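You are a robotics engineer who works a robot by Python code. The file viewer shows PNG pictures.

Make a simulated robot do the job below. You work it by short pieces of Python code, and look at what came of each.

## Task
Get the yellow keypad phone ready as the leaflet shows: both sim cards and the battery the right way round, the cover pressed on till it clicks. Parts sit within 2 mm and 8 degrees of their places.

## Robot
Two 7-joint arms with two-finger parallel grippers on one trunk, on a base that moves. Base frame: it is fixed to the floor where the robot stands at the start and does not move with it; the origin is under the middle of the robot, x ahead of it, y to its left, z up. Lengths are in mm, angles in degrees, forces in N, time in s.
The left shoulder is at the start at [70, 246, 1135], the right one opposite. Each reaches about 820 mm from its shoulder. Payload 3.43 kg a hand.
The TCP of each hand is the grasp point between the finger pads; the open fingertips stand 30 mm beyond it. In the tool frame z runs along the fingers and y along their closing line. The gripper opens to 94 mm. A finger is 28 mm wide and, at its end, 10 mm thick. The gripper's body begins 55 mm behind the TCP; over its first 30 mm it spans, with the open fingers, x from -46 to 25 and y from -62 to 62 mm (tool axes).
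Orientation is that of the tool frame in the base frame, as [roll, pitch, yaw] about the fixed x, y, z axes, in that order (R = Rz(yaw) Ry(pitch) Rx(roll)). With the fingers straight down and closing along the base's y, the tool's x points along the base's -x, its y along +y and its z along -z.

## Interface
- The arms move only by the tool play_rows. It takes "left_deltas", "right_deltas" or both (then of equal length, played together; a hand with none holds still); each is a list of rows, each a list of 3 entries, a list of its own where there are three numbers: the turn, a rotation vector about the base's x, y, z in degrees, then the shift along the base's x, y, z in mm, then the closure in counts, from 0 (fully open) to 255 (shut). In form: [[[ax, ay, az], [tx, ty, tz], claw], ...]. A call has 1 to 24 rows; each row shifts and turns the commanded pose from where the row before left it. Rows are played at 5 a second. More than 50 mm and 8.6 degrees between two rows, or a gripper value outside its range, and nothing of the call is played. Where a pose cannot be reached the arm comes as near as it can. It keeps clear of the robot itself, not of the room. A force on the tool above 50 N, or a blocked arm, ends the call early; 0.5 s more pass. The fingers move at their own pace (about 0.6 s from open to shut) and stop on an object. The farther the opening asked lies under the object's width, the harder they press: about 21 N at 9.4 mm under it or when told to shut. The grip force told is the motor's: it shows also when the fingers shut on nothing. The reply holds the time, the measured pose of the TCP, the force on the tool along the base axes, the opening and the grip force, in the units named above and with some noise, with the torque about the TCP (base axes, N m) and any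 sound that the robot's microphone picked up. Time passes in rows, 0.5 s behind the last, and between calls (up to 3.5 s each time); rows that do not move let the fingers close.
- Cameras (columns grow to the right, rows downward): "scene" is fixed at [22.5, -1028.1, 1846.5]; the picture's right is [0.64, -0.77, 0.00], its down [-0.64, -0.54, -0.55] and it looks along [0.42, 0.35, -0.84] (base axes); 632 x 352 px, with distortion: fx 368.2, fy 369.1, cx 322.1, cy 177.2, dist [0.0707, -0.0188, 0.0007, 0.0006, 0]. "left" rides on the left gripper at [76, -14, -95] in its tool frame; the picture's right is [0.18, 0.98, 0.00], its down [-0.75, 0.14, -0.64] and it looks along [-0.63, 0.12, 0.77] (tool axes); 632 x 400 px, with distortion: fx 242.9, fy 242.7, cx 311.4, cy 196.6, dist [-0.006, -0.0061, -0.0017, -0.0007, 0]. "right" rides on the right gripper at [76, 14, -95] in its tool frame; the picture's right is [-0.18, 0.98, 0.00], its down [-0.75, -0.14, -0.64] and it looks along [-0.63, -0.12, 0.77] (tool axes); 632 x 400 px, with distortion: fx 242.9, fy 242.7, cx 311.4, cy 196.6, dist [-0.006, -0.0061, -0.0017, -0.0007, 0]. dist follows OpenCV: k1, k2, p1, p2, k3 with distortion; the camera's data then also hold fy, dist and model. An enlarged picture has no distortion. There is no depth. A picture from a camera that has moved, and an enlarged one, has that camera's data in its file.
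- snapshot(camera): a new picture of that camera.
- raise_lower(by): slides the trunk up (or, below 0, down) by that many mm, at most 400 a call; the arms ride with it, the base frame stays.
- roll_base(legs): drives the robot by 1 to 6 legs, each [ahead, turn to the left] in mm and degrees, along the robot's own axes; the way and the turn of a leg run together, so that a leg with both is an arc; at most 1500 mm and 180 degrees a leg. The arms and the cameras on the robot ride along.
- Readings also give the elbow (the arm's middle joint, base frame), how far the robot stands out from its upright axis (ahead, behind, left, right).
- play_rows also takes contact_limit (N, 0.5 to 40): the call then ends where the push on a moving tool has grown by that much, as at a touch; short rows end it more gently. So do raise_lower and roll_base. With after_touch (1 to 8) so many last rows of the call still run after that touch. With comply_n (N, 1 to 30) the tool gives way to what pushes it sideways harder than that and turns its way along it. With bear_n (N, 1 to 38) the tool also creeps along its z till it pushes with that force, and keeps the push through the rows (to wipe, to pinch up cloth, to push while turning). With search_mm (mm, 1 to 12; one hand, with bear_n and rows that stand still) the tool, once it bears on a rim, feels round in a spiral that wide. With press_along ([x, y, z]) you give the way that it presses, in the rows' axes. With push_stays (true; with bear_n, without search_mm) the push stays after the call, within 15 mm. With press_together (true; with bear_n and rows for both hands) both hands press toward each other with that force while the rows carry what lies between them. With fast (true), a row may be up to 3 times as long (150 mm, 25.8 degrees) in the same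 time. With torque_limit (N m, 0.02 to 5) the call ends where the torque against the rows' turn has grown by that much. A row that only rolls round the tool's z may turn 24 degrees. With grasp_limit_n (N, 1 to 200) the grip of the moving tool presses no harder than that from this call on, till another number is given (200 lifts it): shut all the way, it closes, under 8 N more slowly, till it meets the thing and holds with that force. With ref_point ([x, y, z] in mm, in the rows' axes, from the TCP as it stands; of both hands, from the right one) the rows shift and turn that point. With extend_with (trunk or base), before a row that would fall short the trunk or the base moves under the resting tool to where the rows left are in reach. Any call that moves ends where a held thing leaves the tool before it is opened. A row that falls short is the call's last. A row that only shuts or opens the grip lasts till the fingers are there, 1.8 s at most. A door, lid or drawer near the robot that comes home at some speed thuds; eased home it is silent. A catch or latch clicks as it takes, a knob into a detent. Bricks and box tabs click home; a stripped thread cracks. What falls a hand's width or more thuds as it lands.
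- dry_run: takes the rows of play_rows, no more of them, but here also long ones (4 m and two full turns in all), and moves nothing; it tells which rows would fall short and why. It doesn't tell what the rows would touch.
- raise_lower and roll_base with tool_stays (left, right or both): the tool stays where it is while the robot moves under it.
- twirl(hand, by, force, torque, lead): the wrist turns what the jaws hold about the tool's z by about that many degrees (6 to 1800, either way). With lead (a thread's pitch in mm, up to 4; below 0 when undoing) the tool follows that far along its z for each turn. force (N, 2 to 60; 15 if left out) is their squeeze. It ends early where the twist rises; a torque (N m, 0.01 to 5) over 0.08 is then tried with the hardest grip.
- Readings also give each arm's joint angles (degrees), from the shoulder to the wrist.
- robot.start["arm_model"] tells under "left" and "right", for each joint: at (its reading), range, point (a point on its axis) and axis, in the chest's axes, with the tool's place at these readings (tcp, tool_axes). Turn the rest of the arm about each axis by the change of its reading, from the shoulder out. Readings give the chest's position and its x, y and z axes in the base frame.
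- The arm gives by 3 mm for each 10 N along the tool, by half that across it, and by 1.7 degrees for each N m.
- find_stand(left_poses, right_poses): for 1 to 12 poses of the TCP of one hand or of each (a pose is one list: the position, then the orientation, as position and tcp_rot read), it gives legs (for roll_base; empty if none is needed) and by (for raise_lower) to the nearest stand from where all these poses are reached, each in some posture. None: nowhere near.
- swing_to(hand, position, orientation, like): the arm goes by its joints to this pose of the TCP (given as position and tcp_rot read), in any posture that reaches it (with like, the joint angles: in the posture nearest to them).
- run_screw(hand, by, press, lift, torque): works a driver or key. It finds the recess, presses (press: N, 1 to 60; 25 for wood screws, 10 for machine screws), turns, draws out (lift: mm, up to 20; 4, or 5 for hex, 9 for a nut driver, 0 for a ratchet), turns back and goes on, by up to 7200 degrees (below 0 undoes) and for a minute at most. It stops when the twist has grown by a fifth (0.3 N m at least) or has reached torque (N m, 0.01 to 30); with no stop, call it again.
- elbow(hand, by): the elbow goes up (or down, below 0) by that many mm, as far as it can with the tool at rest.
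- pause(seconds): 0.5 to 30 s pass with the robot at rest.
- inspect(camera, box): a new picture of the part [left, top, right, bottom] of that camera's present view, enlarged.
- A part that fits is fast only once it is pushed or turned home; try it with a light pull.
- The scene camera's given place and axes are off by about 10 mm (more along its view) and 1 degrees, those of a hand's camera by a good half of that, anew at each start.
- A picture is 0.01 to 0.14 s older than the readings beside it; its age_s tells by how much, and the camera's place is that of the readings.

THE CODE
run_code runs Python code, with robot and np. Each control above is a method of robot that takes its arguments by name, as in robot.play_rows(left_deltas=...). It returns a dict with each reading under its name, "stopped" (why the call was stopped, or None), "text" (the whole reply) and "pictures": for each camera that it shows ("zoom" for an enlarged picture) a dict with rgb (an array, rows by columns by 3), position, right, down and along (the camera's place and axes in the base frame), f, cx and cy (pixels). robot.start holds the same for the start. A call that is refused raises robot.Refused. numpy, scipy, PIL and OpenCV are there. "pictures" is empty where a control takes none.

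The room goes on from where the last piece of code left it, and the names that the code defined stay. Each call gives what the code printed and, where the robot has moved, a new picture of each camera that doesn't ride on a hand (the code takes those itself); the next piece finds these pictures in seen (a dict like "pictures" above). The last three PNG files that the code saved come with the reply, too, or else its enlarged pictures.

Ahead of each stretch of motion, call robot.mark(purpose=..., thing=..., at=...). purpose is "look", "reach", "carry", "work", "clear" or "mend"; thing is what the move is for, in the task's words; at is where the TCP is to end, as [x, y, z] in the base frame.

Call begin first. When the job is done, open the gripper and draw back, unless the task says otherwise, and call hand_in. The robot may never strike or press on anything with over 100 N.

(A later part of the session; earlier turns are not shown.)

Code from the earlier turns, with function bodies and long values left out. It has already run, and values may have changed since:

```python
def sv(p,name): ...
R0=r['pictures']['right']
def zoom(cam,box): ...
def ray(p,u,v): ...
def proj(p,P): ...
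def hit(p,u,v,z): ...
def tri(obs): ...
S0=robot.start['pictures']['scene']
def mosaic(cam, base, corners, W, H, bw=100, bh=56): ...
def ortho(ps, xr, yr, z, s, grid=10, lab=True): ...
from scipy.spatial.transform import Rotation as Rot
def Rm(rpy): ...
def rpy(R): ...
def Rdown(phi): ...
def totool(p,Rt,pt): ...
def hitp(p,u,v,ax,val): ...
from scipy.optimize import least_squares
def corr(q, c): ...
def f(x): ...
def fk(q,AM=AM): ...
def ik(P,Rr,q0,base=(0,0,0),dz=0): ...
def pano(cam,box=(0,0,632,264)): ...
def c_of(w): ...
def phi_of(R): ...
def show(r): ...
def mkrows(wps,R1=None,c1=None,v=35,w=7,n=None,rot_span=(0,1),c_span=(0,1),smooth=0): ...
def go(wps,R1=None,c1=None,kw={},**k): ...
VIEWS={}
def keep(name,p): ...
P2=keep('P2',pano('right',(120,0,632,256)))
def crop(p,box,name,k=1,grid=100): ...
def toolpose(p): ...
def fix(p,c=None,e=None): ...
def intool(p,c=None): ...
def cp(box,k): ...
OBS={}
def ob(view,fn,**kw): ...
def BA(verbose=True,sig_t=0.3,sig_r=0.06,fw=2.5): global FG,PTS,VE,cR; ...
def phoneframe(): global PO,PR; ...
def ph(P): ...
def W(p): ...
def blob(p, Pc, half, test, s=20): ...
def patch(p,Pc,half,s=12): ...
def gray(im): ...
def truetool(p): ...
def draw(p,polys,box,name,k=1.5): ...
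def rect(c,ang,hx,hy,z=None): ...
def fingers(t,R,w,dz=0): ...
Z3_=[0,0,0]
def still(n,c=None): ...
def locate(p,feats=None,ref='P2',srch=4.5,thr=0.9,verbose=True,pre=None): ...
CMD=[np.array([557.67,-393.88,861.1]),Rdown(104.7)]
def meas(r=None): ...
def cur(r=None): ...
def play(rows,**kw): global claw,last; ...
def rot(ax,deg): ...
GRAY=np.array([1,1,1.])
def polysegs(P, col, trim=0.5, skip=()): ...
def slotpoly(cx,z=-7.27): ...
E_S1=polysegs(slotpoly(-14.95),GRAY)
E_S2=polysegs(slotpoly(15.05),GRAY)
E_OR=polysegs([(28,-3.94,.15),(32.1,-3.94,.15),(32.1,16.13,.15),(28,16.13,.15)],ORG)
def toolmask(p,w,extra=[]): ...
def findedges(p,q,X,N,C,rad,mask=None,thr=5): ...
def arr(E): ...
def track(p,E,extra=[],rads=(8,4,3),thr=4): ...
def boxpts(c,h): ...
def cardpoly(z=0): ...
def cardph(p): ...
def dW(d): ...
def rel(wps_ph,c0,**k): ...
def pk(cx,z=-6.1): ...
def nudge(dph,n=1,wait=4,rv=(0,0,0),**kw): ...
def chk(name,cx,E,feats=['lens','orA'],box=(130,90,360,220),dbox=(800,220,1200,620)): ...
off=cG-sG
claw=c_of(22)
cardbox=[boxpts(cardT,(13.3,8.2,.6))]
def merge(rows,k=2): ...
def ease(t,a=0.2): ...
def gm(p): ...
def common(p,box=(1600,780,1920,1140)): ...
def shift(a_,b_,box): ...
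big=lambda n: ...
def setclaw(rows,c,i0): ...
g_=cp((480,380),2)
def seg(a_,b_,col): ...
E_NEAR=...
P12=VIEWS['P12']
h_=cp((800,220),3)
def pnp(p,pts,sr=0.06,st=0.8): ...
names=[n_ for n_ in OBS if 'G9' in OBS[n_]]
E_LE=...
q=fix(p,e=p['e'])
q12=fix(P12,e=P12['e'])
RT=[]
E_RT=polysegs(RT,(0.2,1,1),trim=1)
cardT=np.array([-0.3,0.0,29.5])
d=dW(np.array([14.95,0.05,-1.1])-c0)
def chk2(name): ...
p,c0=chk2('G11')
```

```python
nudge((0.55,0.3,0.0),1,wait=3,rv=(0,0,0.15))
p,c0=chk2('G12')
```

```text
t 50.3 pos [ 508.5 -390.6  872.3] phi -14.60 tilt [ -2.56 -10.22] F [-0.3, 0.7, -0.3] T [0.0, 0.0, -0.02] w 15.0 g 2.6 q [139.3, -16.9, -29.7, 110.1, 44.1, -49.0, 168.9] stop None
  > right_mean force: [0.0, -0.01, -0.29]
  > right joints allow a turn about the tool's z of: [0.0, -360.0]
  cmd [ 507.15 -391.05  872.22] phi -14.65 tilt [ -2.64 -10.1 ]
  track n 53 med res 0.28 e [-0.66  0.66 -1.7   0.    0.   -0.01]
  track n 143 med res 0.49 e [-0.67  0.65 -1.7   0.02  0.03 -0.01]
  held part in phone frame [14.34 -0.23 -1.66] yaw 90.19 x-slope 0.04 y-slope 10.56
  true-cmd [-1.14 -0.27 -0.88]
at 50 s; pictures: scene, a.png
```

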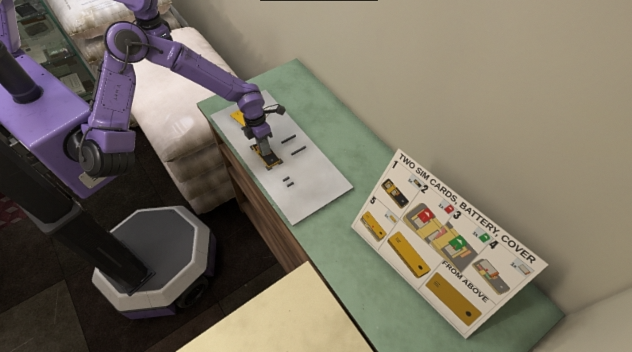

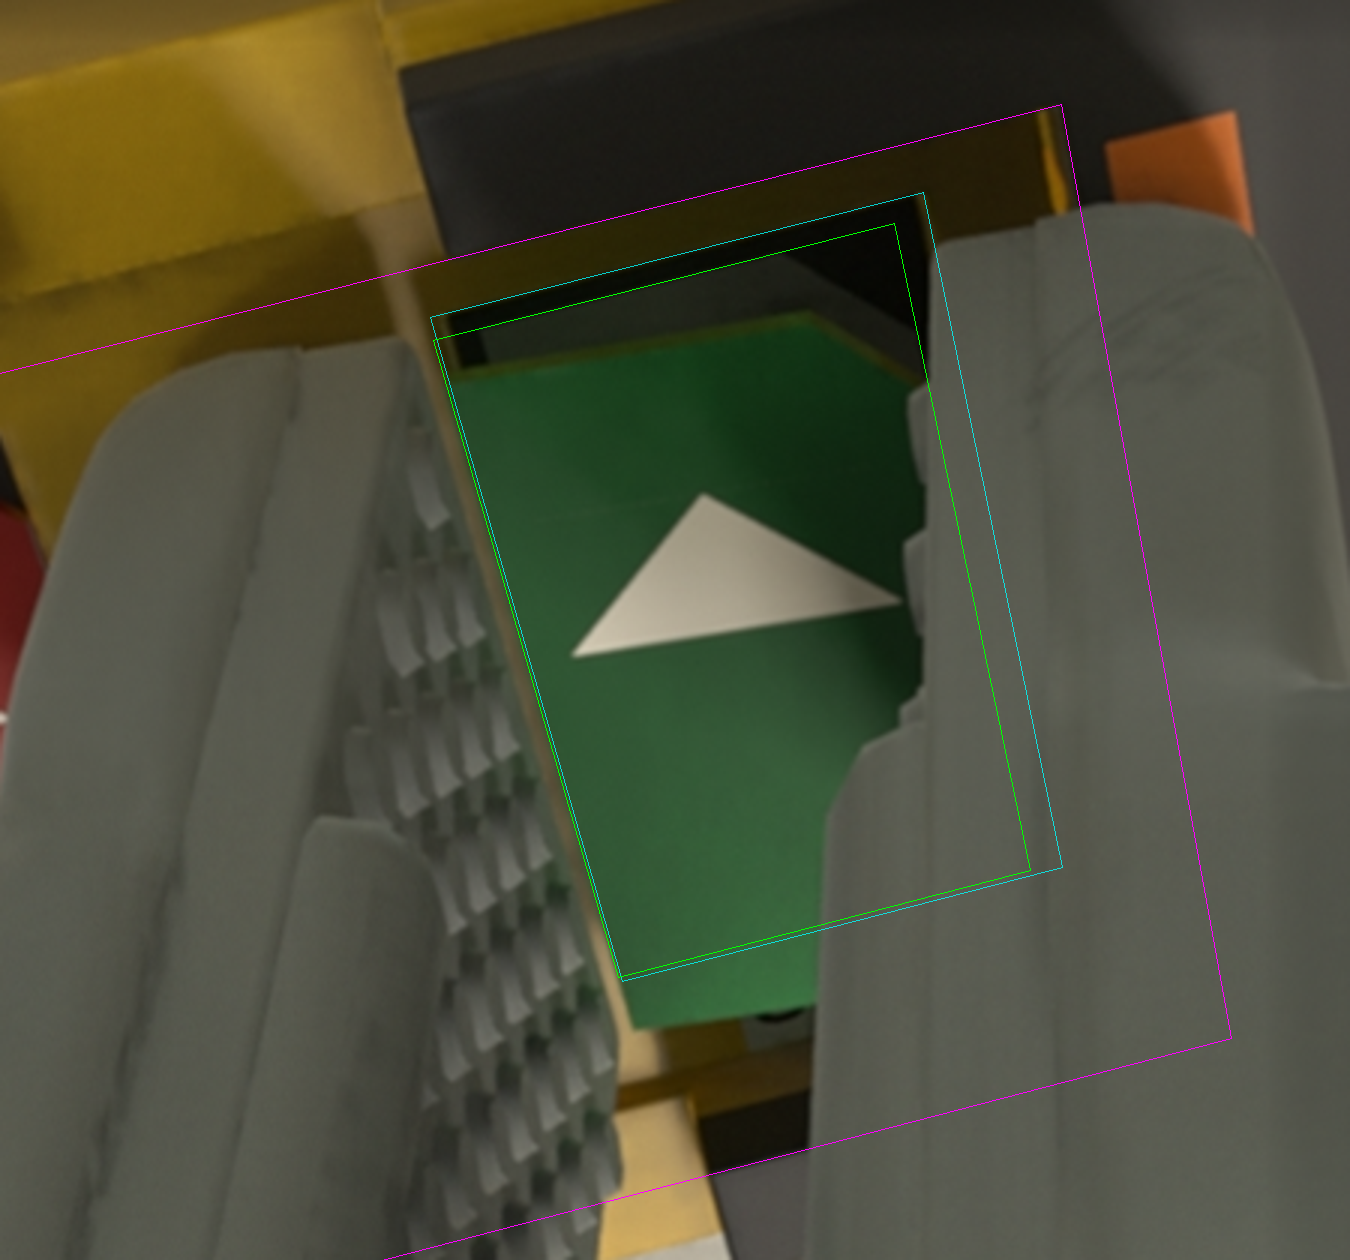

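```python
nudge((0.45,0.15,0.3),1,wait=3)
p,c0=chk2('G13')
```

```text
t 51.2 pos [ 506.  -390.7  873.4] phi -14.60 tilt [ -2.56 -10.22] F [-0.1, -0.9, -0.2] T [-0.02, -0.01, -0.02] w 15.0 g 2.6 q [139.4, -16.8, -29.8, 110.2, 44.1, -49.0, 168.8] stop None
  > right_mean force: [-0.17, 0.13, 0.47]
  > right joints allow a turn about the tool's z of: [0.0, -360.0]
  cmd [ 507.18 -391.52  872.52] phi -14.65 tilt [ -2.64 -10.1 ]
  track n 59 med res 0.22 e [ 0.23  0.45 -1.07  0.02  0.    0.05]
  track n 150 med res 0.49 e [ 0.25  0.44 -1.04  0.05  0.04  0.06]
  held part in phone frame [15.27 -0.7  -0.81] yaw 90.16 x-slope 0.09 y-slope 10.53
  true-cmd [-0.63 -0.92 -0.32]
at 51 s; pictures: scene, a.png
```

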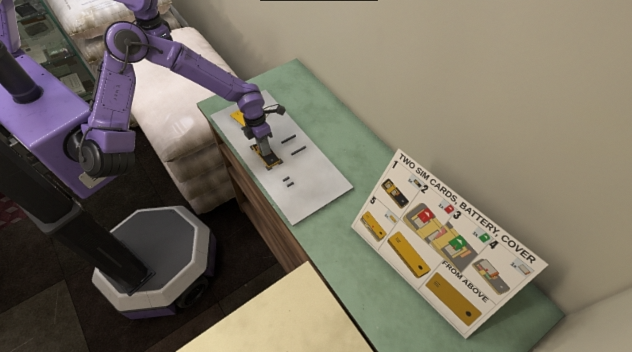

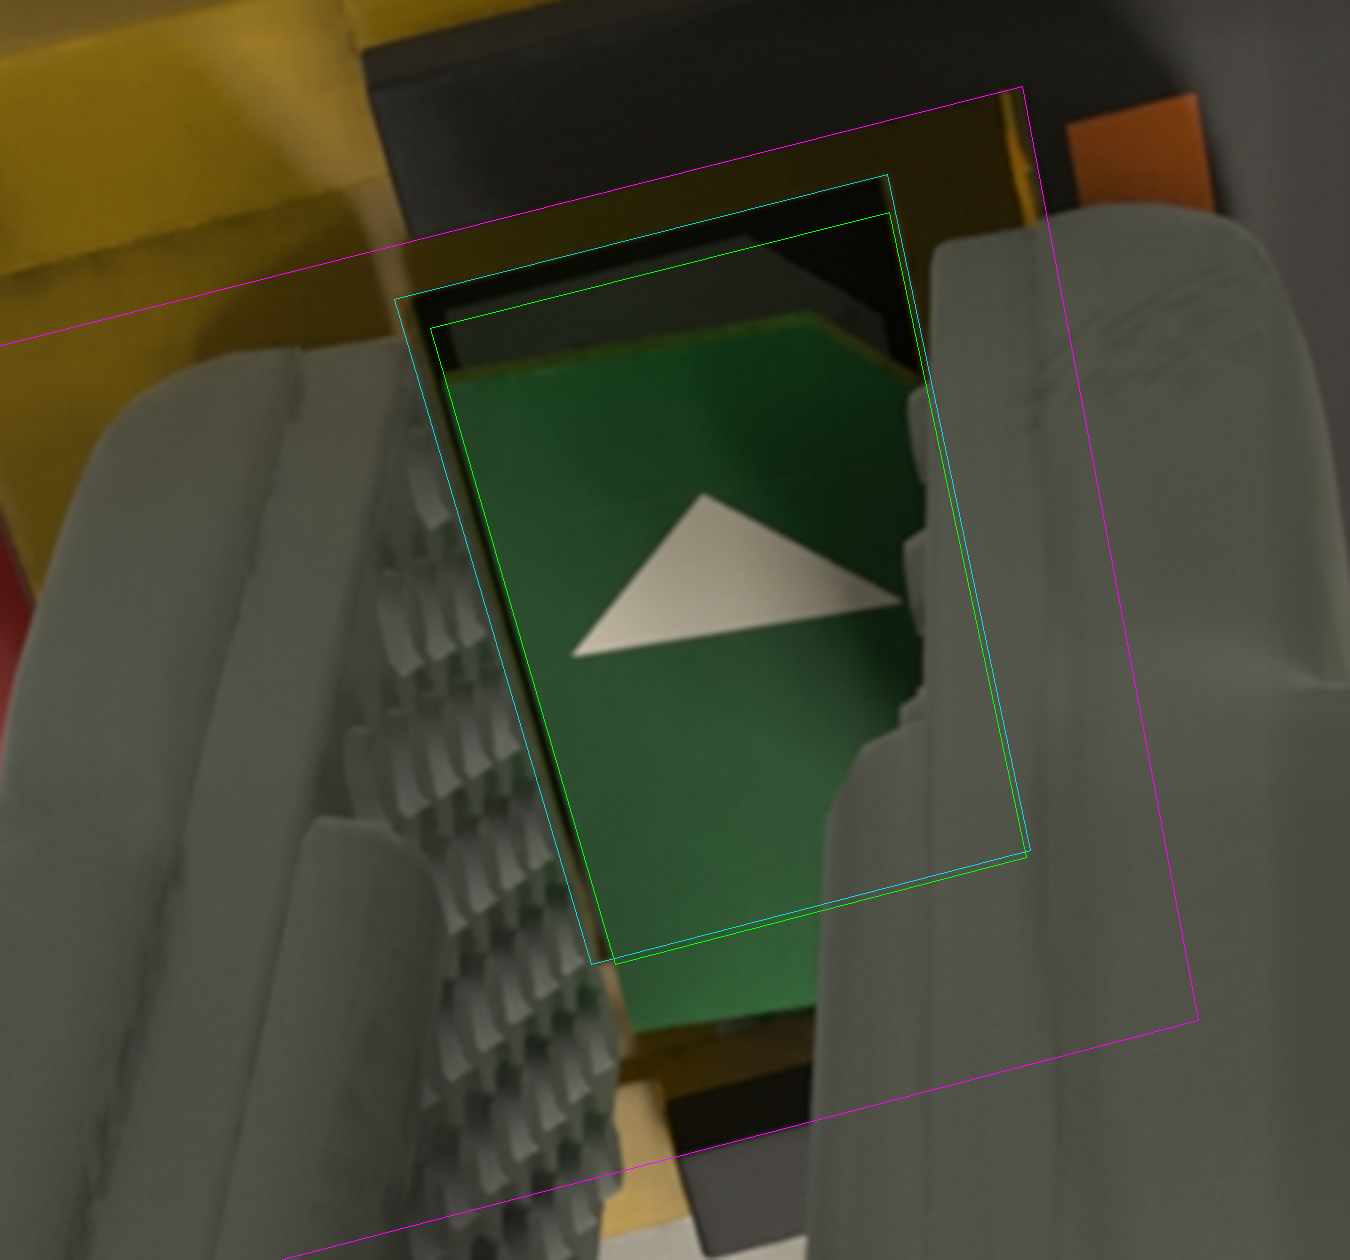

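```python
nudge((-0.15,0.6,-0.35),1,wait=3)
p,c0=chk2('G14')
```

```text
t 52.1 pos [ 507.  -389.7  871.9] phi -14.60 tilt [ -2.56 -10.22] F [0.6, 0.0, -0.6] T [0.02, 0.02, -0.01] w 15.0 g 3.0 q [139.2, -16.8, -29.8, 110.2, 44.1, -48.8, 168.8] stop None
  > right_mean force: [0.11, -0.06, 0.25]
  > right joints allow a turn about the tool's z of: [0.0, -360.0]
  cmd [ 507.8  -391.53  872.17] phi -14.65 tilt [ -2.64 -10.1 ]
  track n 55 med res 0.30 e [-0.25  1.5  -0.95  0.03 -0.    0.02]
  track n 144 med res 0.46 e [-0.26  1.48 -0.95  0.06  0.02  0.02]
  held part in phone frame [15.27 -0.47 -1.92] yaw 90.18 x-slope 0.04 y-slope 10.55
  true-cmd [-0.5  -1.27 -1.08]
at 52 s; pictures: scene, a.png
```

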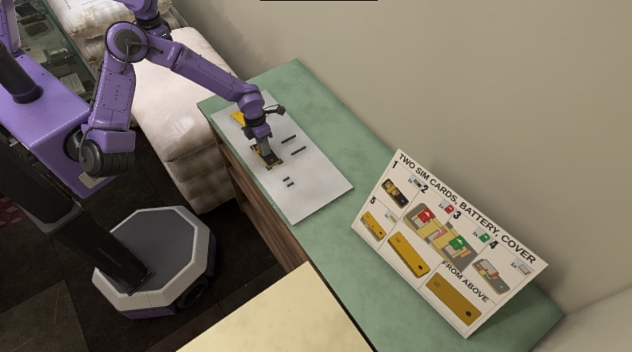

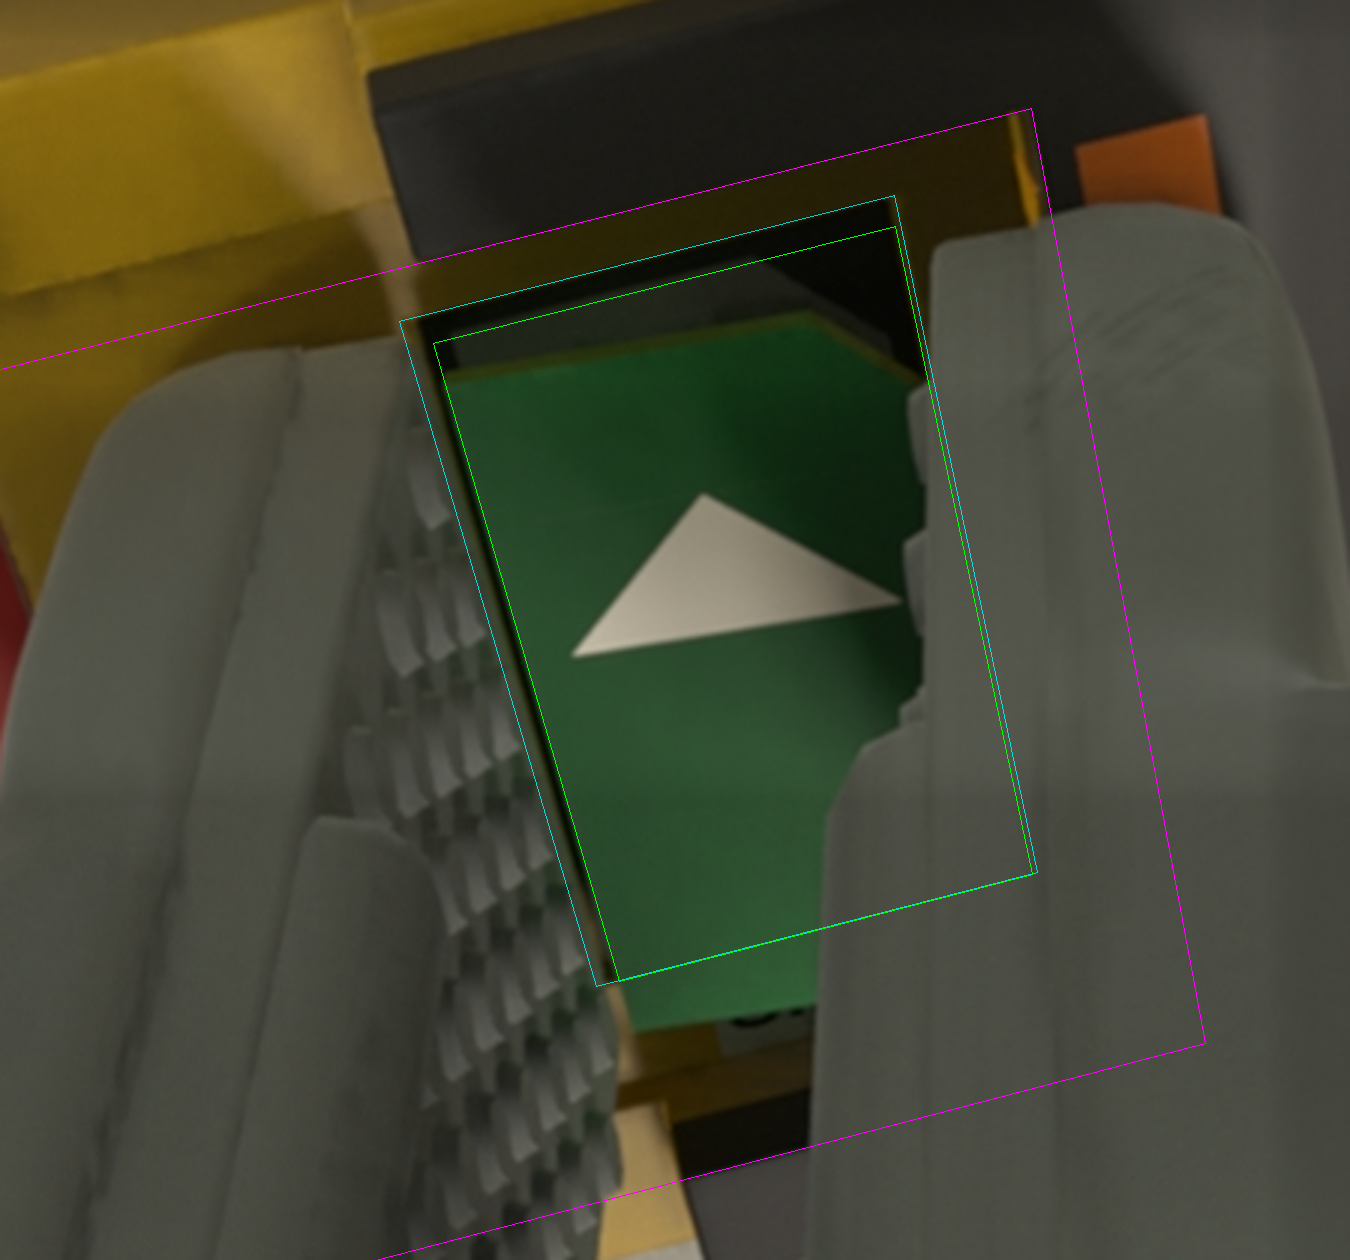

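```python
nudge((-0.3,0.3,0.2),1,wait=3)
p,c0=chk2('G15')
```

```text
t 53.0 pos [ 508.  -389.1  873.7] phi -14.70 tilt [ -2.58 -10.22] F [-0.1, 0.3, -0.3] T [0.03, 0.0, 0.01] w 15.0 g 2.7 q [139.3, -16.8, -29.8, 110.0, 44.1, -49.1, 169.0] stop None
  > right_mean force: [-0.05, -0.08, -0.06]
  > right joints allow a turn about the tool's z of: [0.0, -360.0]
  cmd [ 508.17 -391.32  872.37] phi -14.65 tilt [ -2.64 -10.1 ]
  track n 52 med res 0.24 e [-0.51  0.87 -0.22  0.02  0.01  0.08]
  track n 143 med res 0.48 e [-0.49  0.85 -0.22  0.06  0.08  0.07]
  held part in phone frame [14.5   0.18 -1.04] yaw 90.13 x-slope 0.09 y-slope 10.50
  true-cmd [-0.94 -0.94 -0.4 ]
at 53 s; pictures: scene, a.png
```

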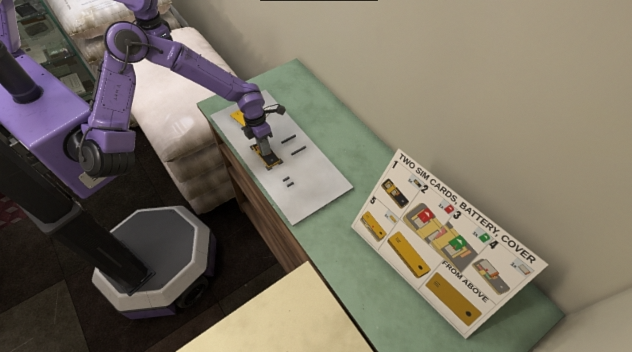

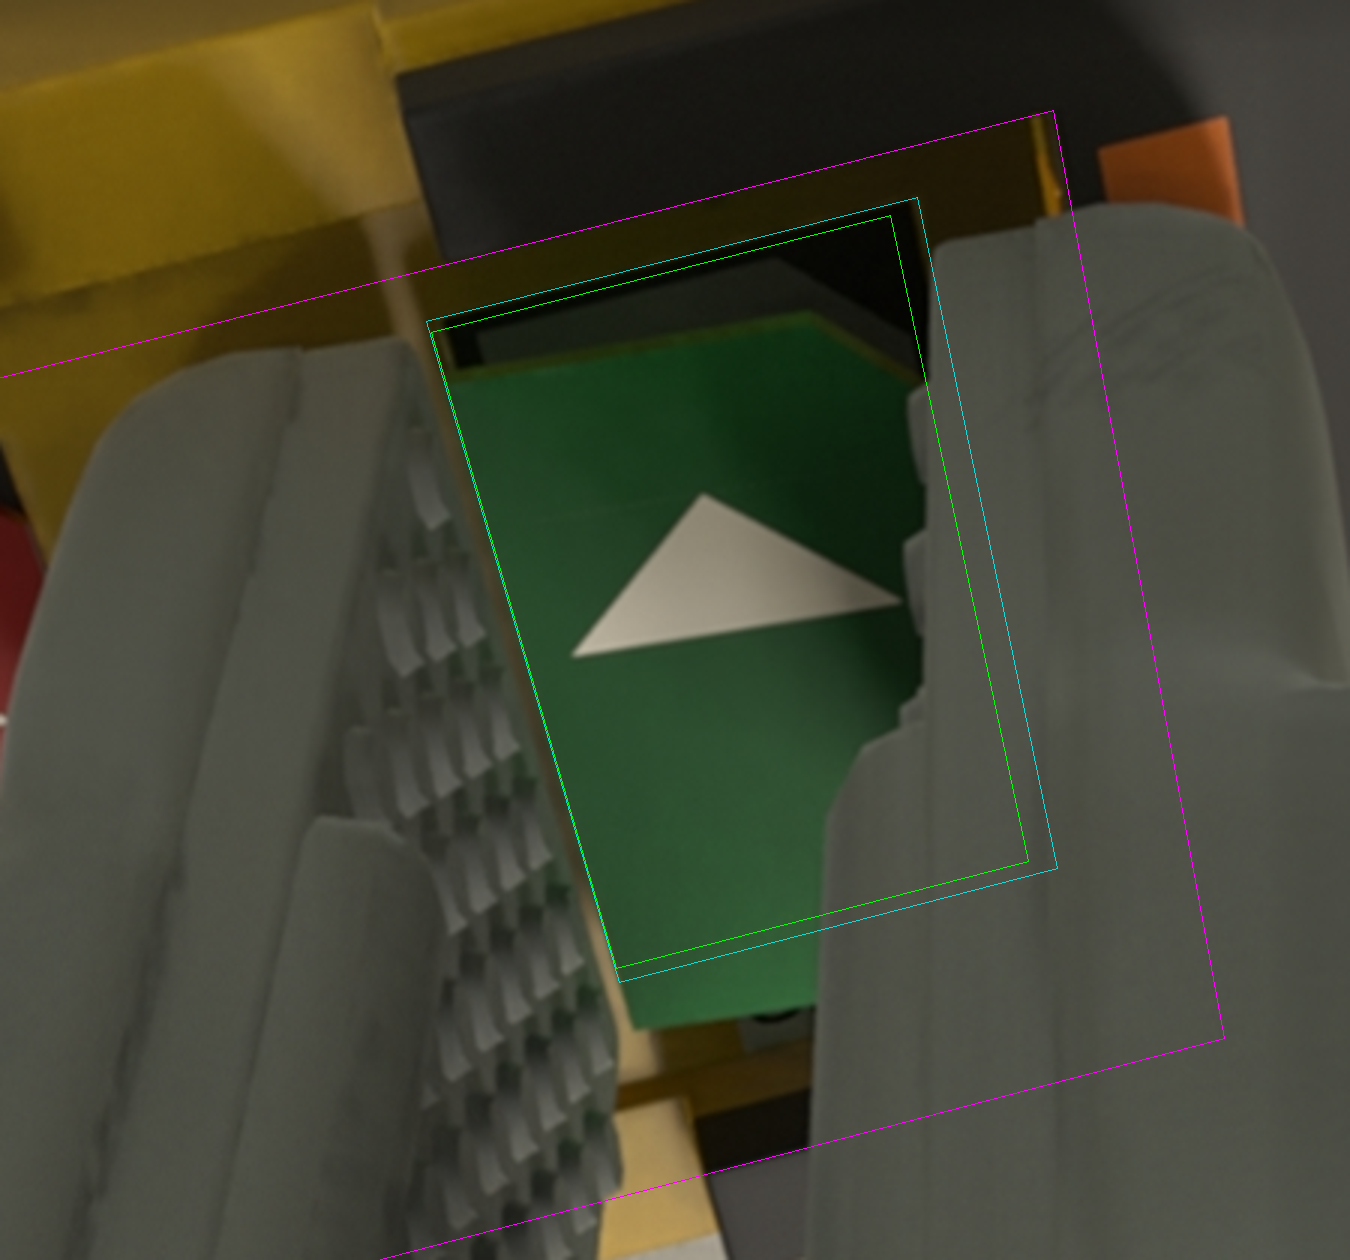

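```python
robot.mark(purpose='clear',thing='green sim card',at=[float(x) for x in CMD[0]])
play(still(2,c_of(18.7)))
p=keep('G16',pano('right',(130,60,430,210)));locate(p,['lens'],verbose=False)
track(p,E_OR+E_LE+E_RT,cardbox,rads=(12,6,3),thr=5);c0=cardph(p)
draw(p,[(pk(14.97),(0,255,255,110))],(750,380,1200,800),'a.png',3)
```

```text
t 53.8 pos [ 508.2 -389.2  873.6] phi -14.60 tilt [ -2.56 -10.22] F [0.0, -0.7, -0.2] T [0.01, -0.01, 0.02] w 18.7 g 0.0 q [139.2, -16.8, -29.8, 109.9, 44.1, -49.1, 169.0] stop None
  > right_mean force: [-0.25, 0.13, 0.07]
  > right joints allow a turn about the tool's z of: [0.0, -360.0]
  cmd [ 508.17 -391.32  872.37] phi -14.65 tilt [ -2.64 -10.1 ]
  track n 45 med res 0.33 e [-0.5   0.76 -0.24  0.02  0.01  0.06]
  held part in phone frame [14.56  0.41 -1.25] yaw 90.12 x-slope 0.16 y-slope 10.51
at 54 s; pictures: scene, a.png
```

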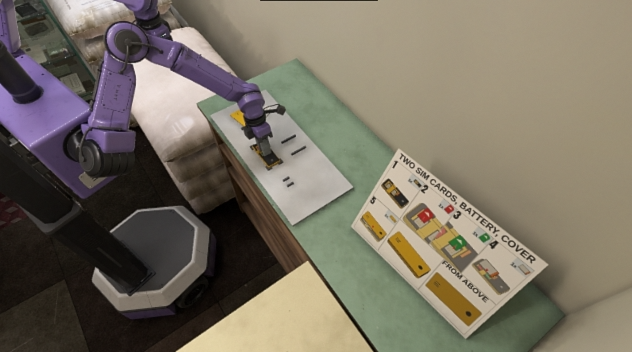

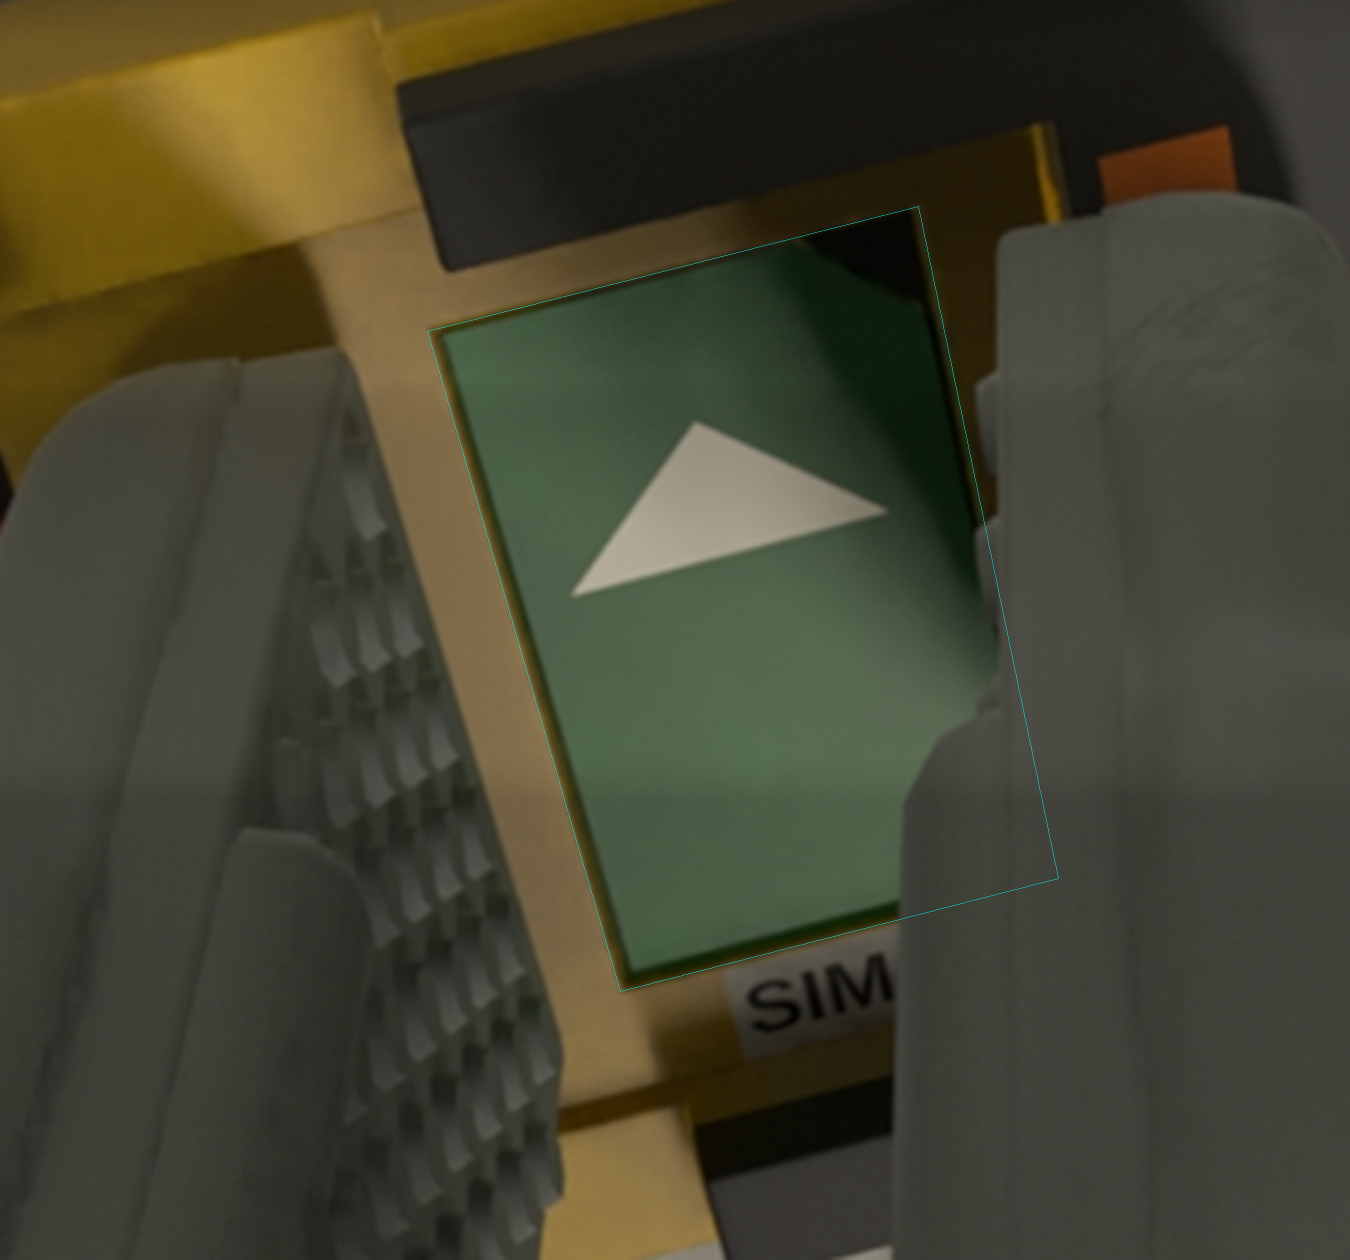

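```python
q=fix(P2,e=VE['P2']);g_=cp((2200,0),1.3)
B=[hit(q,*g_(*uv),836.6) for uv in[(807,741),(380,1015),(558,1317),(949,1100)]];print(B,[np.linalg.norm(B[i]-B[(i+1)%4]) for i in range(4)])
cB=np.mean(B,0);ab=B[2]+B[3]-B[0]-B[1];angB=np.degrees(np.arctan2(ab[1],ab[0]));print(cB,angB)
print('bottom corner',hit(q,*g_(756,722),831.1),hit(q,*g_(341,995),831.1))
print('block',[hit(q,*g_(*uv),839) for uv in[(524,720),(419,757),(397,937)]])
print('table back',hit(S0,297,58,823)+off,hit(S0,350,108,823)+off,hit(fix(R0),470,235,823),hit(fix(R0),380,247,823))
p0=CMD[0];tg=np.r_[cB[:2],882.]
rows=setclaw(mkrows([p0-CMD[1][:,2]*40,tg+[0,0,25],tg],Rdown(angB),n=14,rot_span=(0.15,0.95),smooth=2),c_of(46),4)
print(robot.dry_run(right_deltas=rows)['text'])
```

```text
[array([ 618.64, -245.8 ,  836.6 ]), array([ 623.69, -279.33,  836.6 ]), array([ 676.32, -271.03,  836.6 ]), array([ 670.97, -237.48,  836.6 ])] [np.float64(33.911600949931376), np.float64(53.276122485971015), np.float64(33.96923202071685), np.float64(52.991290509940924)]
[ 647.4  -258.41  836.6 ] 8.996983908122848
bottom corner [ 618.92 -245.6   831.1 ] [ 624.25 -279.37  831.1 ]
block [array([ 598.34, -265.92,  839.  ]), array([ 596.07, -273.38,  839.  ]), array([ 613.5, -277.8,  839. ])]
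table back [ 946.85 -146.7   823.  ] [ 864.69 -488.13  823.  ] [ 860.56 -109.63  823.  ] [ 865.56 -360.48  823.  ]
right hand would fall short: row 3, 4, 5 (row 3: the arm would meet the robot's body; short by 6.0 mm and 0.0 degrees; another posture of the arm reaches the last pose; with extend_with the robot looks for a place from which the rows are in reach)
at 54 s; pictures: scene
```

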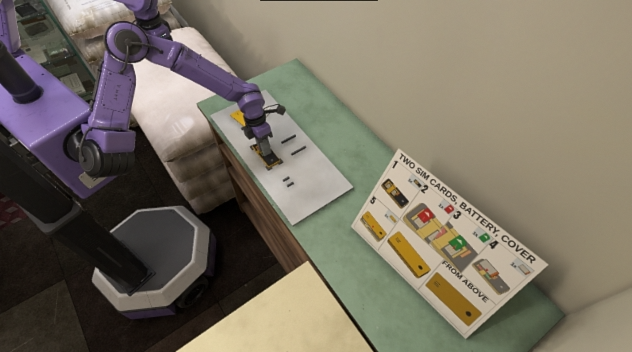

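```python
def chain(*segs):
    # segs: (wps,R,n) joined without stopping; linear timing
    sv0=[CMD[0].copy(),CMD[1].copy()];P=[sv0[0]];Rs=[sv0[1]]
    for p_,R_,n in segs:
        rv=Rot.from_matrix(R_@Rs[-1].T).as_rotvec();pa_,Ra=P[-1],Rs[-1]
        for i in range(1,n+1): P.append(pa_+(np.array(p_,float)-pa_)*i/n);Rs.append(Rot.from_rotvec(rv*i/n).as_matrix()@Ra)
    P=np.array([P[0]]*2+P[1:]+[P[-1]]*2);V=Rot.from_matrix(np.array([Rs[0]]*2+Rs[1:]+[Rs[-1]]*2)@Rs[0].T).as_rotvec()
    sm=lambda A:np.r_[A[:1],(A[:-2]+A[1:-1]+A[2:])/3]
    P=sm(P);Rr=Rot.from_rotvec(sm(V))
    return [[[float(x) for x in (Rr[i+1]*Rr[i].inv()).as_rotvec(degrees=True)],[float(x) for x in P[i+1]-P[i]],claw] for i in range(len(P)-1)]
for mid in(5,15,25):
    rows=setclaw(chain((p0+[0,0,10],CMD[1],2),(p0+[25,8,30],Rdown(mid),5),(tg+[-12,-12,14],Rdown(angB),7),(tg,Rdown(angB),2)),c_of(46),5)
    print(mid,len(rows),max(np.linalg.norm(r_[0]) for r_ in rows),robot.dry_run(right_deltas=rows+[[Z3_,[0,0,-18],c_of(46)]])['text'])
```

```text
5 18 4.4502440446349665 every row is in reach
15 18 6.282164143259026 every row is in reach
25 18 8.191671265544368 every row is in reach
at 54 s; pictures: scene
```

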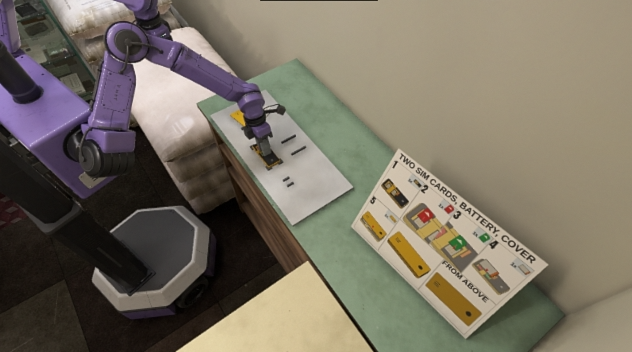

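```python
robot.mark(purpose='reach',thing='battery',at=[float(cB[0]),float(cB[1]),864.5])
tg=np.r_[cB[:2],878.]
rows=setclaw(chain((p0+[0,0,10],CMD[1],2),(p0+[25,12,28],Rdown(4),4),(tg+[-12,-12,16],Rdown(angB),6),(tg,Rdown(angB),2)),c_of(44),5)
play(rows+still(1,c_of(44)))
p=keep('B1',pano('right',(130,40,430,230)));crop(p,(450,150,1450,1000),'a.png',1.5);print(toolpose(p)[0],np.degrees(toolpose(p)[1][:2,2]))
Z1b=zoom('scene',[235,125,325,180]);sv(Z1b,'b.png')
```

```text
t 57.5 pos [ 646.7 -258.2  877.9] phi 9.00 tilt [-0.4  -0.06] F [0.5, -0.6, 0.7] T [0.0, 0.01, 0.01] w 43.5 g 0.1 q [128.7, -13.5, -17.8, 77.6, 44.9, -66.7, 172.7] stop None
  > right joints allow a turn about the tool's z of: [0.0, -360.0]
  cmd [ 647.4  -258.41  878.  ] phi 9.00 tilt [-0.  0.]
[ 648.12 -260.54  876.84] [-0.25 -0.01]
at 57 s; pictures: scene, a.png, b.png
```

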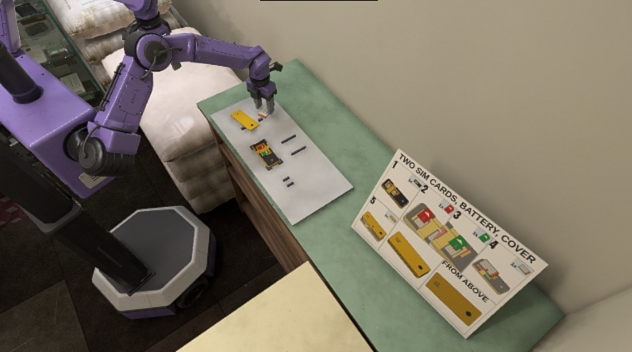

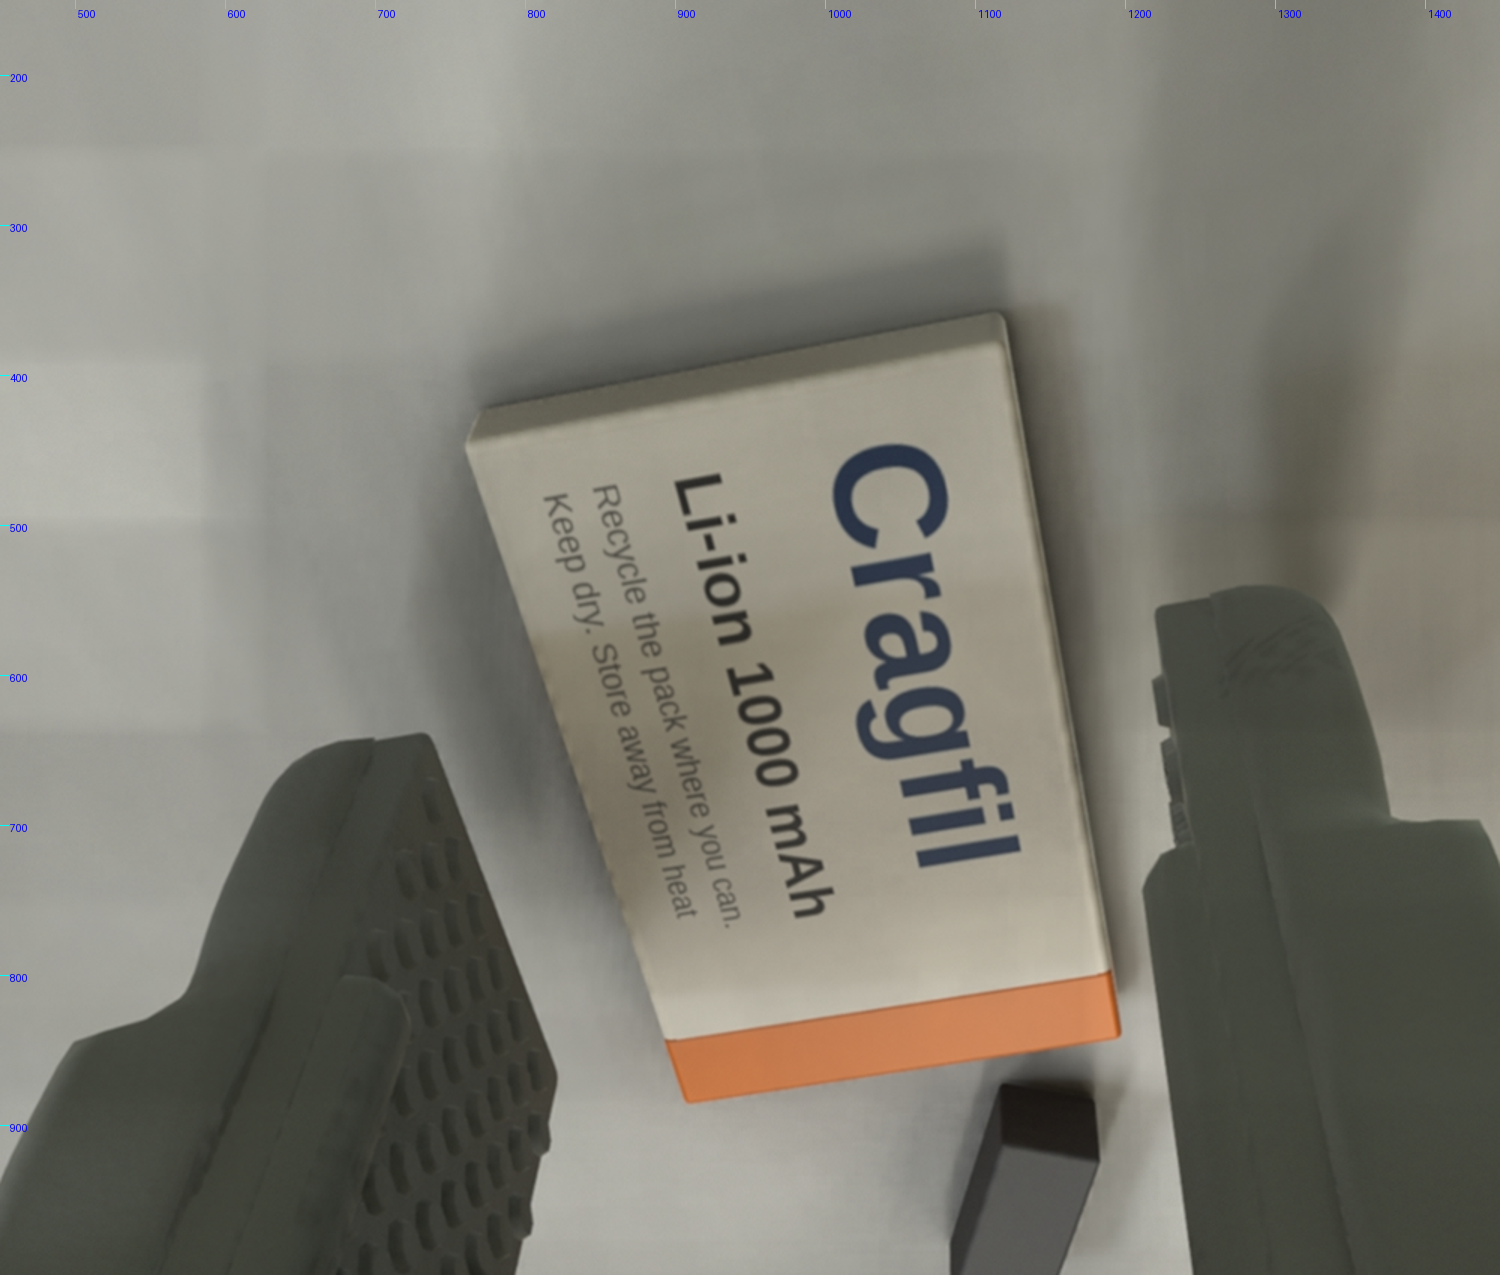

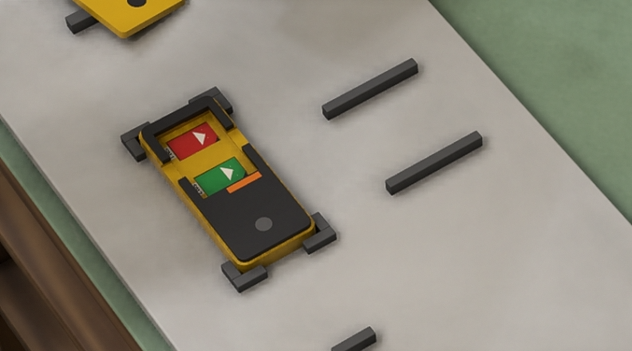

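```python
g_=cp((450,150),1.5);qt=intool(p)
for z_ in(39.5,40.5,41.5):
    C=[hitp(qt,*g_(*uv),2,z_)[:2] for uv in[(464,446),(1003,342),(1120,1038),(687,1104)]]
    print(z_,C,np.mean(C,0),[round(float(np.linalg.norm(C[i]-C[(i+1)%4])),2) for i in range(4)],[hitp(qt,*g_(*uv),2,z_+5.5)[:2] for uv in[(481,408),(1004,310)]])
Z2b=zoom('scene',[205,92,295,147]);sv(Z2b,'a.png')
PL1=pano('left',(0,0,260,130));sv(PL1,'b.png')
print(proj(fix(p),[570,-230,840]))
```

```text
39.5 [array([ 27.4 , -17.55]), array([27.63, 16.08]), array([-24.74,  16.2 ]), array([-24.85, -17.27])] [ 1.36 -0.63] [33.64, 52.37, 33.47, 52.25] [array([ 27.64, -17.29]), array([27.64, 16.28])]
40.5 [array([ 27.05, -17.84]), array([27.28, 16.05]), array([-25.49,  16.17]), array([-25.6 , -17.56])] [ 0.81 -0.8 ] [33.89, 52.77, 33.72, 52.65] [array([ 27.31, -17.57]), array([27.31, 16.25])]
41.5 [array([ 26.71, -18.13]), array([26.94, 16.01]), array([-26.23,  16.13]), array([-26.34, -17.84])] [ 0.27 -0.96] [34.14, 53.17, 33.98, 53.04] [array([ 26.98, -17.84]), array([26.98, 16.22])]
[ 818.33 1192.45]
at 57 s; pictures: a.png, b.png
```

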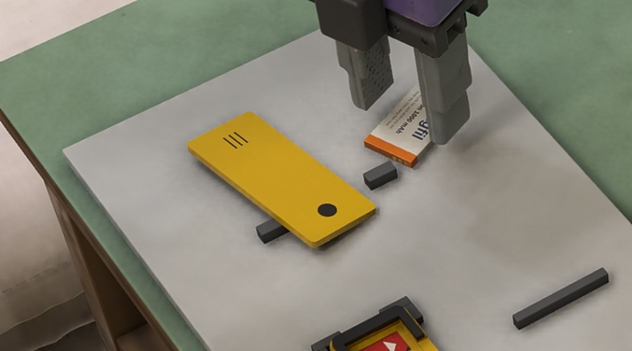

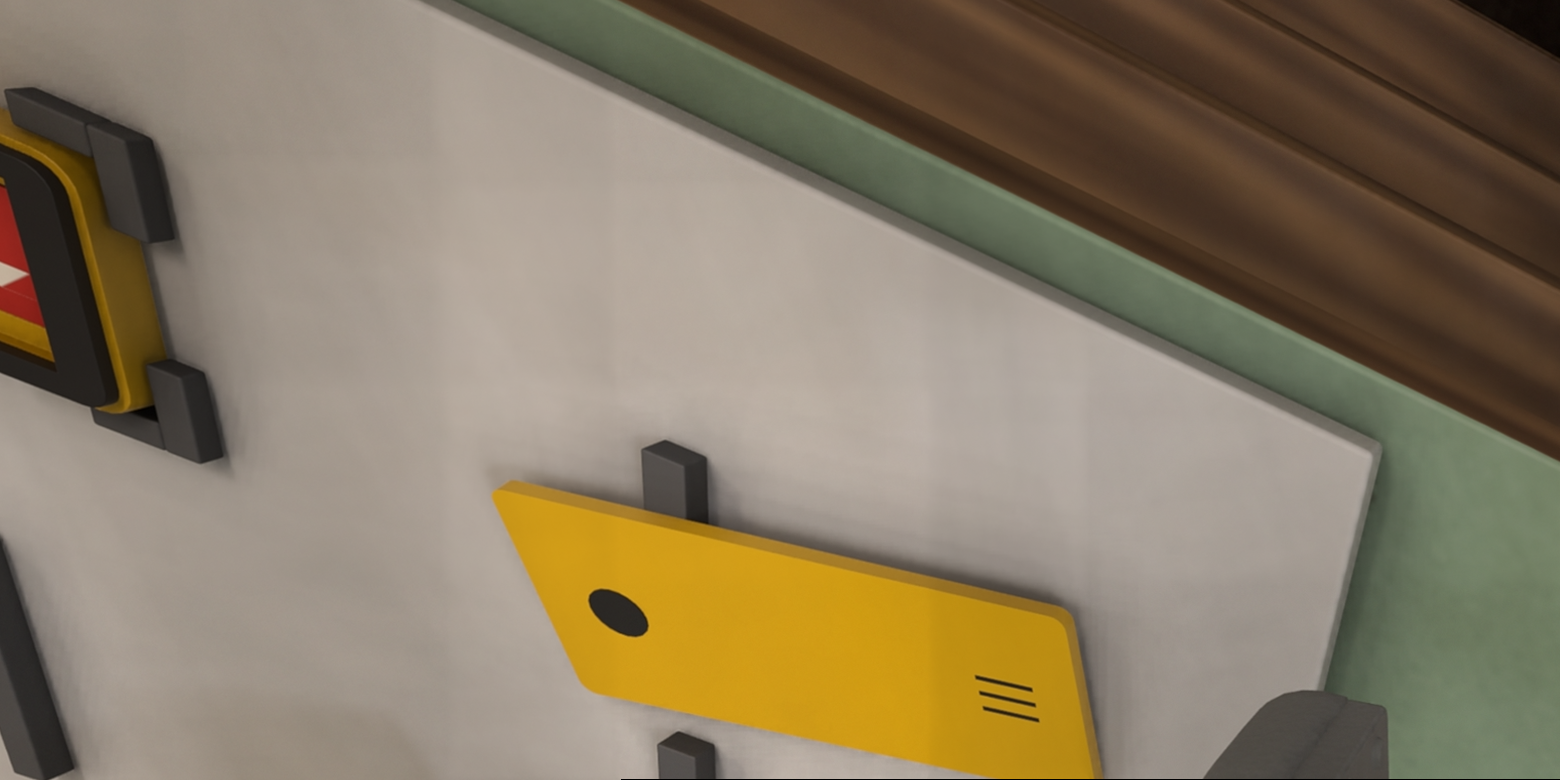

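```python
d=CMD[1]@np.array([0.4,-0.95,13.7])
play([[[0,0,0],[float(x)*k for x in d],claw] for k in(0.25,0.35,0.27,0.13)]+still(1))
p=keep('B2',pano('right',(130,40,430,230)))
def fitpart(p,E,x0,rads=(12,6,3),thr=3,prior=(5,5,5,1,1,2),mask=None,tool=True):
    X,N,C=arr(E);q=intool(p) if tool else fix(p,e=p.get('e'));x=np.array(x0,float);x0=x.copy()
    def cam(x):
        Rr=Rot.from_rotvec(x[3:],degrees=True).as_matrix();return totool(q,Rr,x[:3])
    for rad in rads:
        ok,m,n=findedges(p,cam(x),X,N,C,rad,mask,thr)
        s_=least_squares(lambda x:np.r_[((proj(cam(x),X[ok])-m[ok])*n[ok]).sum(1),(x-x0)/prior],x,loss='soft_l1',f_scale=0.7);x=s_.x
    print('  part n',ok.sum(),'med %.2f'%np.median(np.abs(s_.fun[:-6])),x);return x
crop(p,(450,150,1450,1050),'a.png',1.5)
```

```text
t 58.6 pos [ 647.  -257.7  865.3] phi 8.90 tilt [-0.4  -0.06] F [-0.2, -0.7, -0.2] T [0.02, 0.02, 0.01] w 43.5 g 0.0 q [127.2, -13.6, -17.6, 77.3, 44.8, -65.2, 172.3] stop None
  > right joints allow a turn about the tool's z of: [0.0, -360.0]
  cmd [ 647.65 -257.41  864.3 ] phi 9.00 tilt [-0.  0.]
at 59 s; pictures: scene, a.png
```

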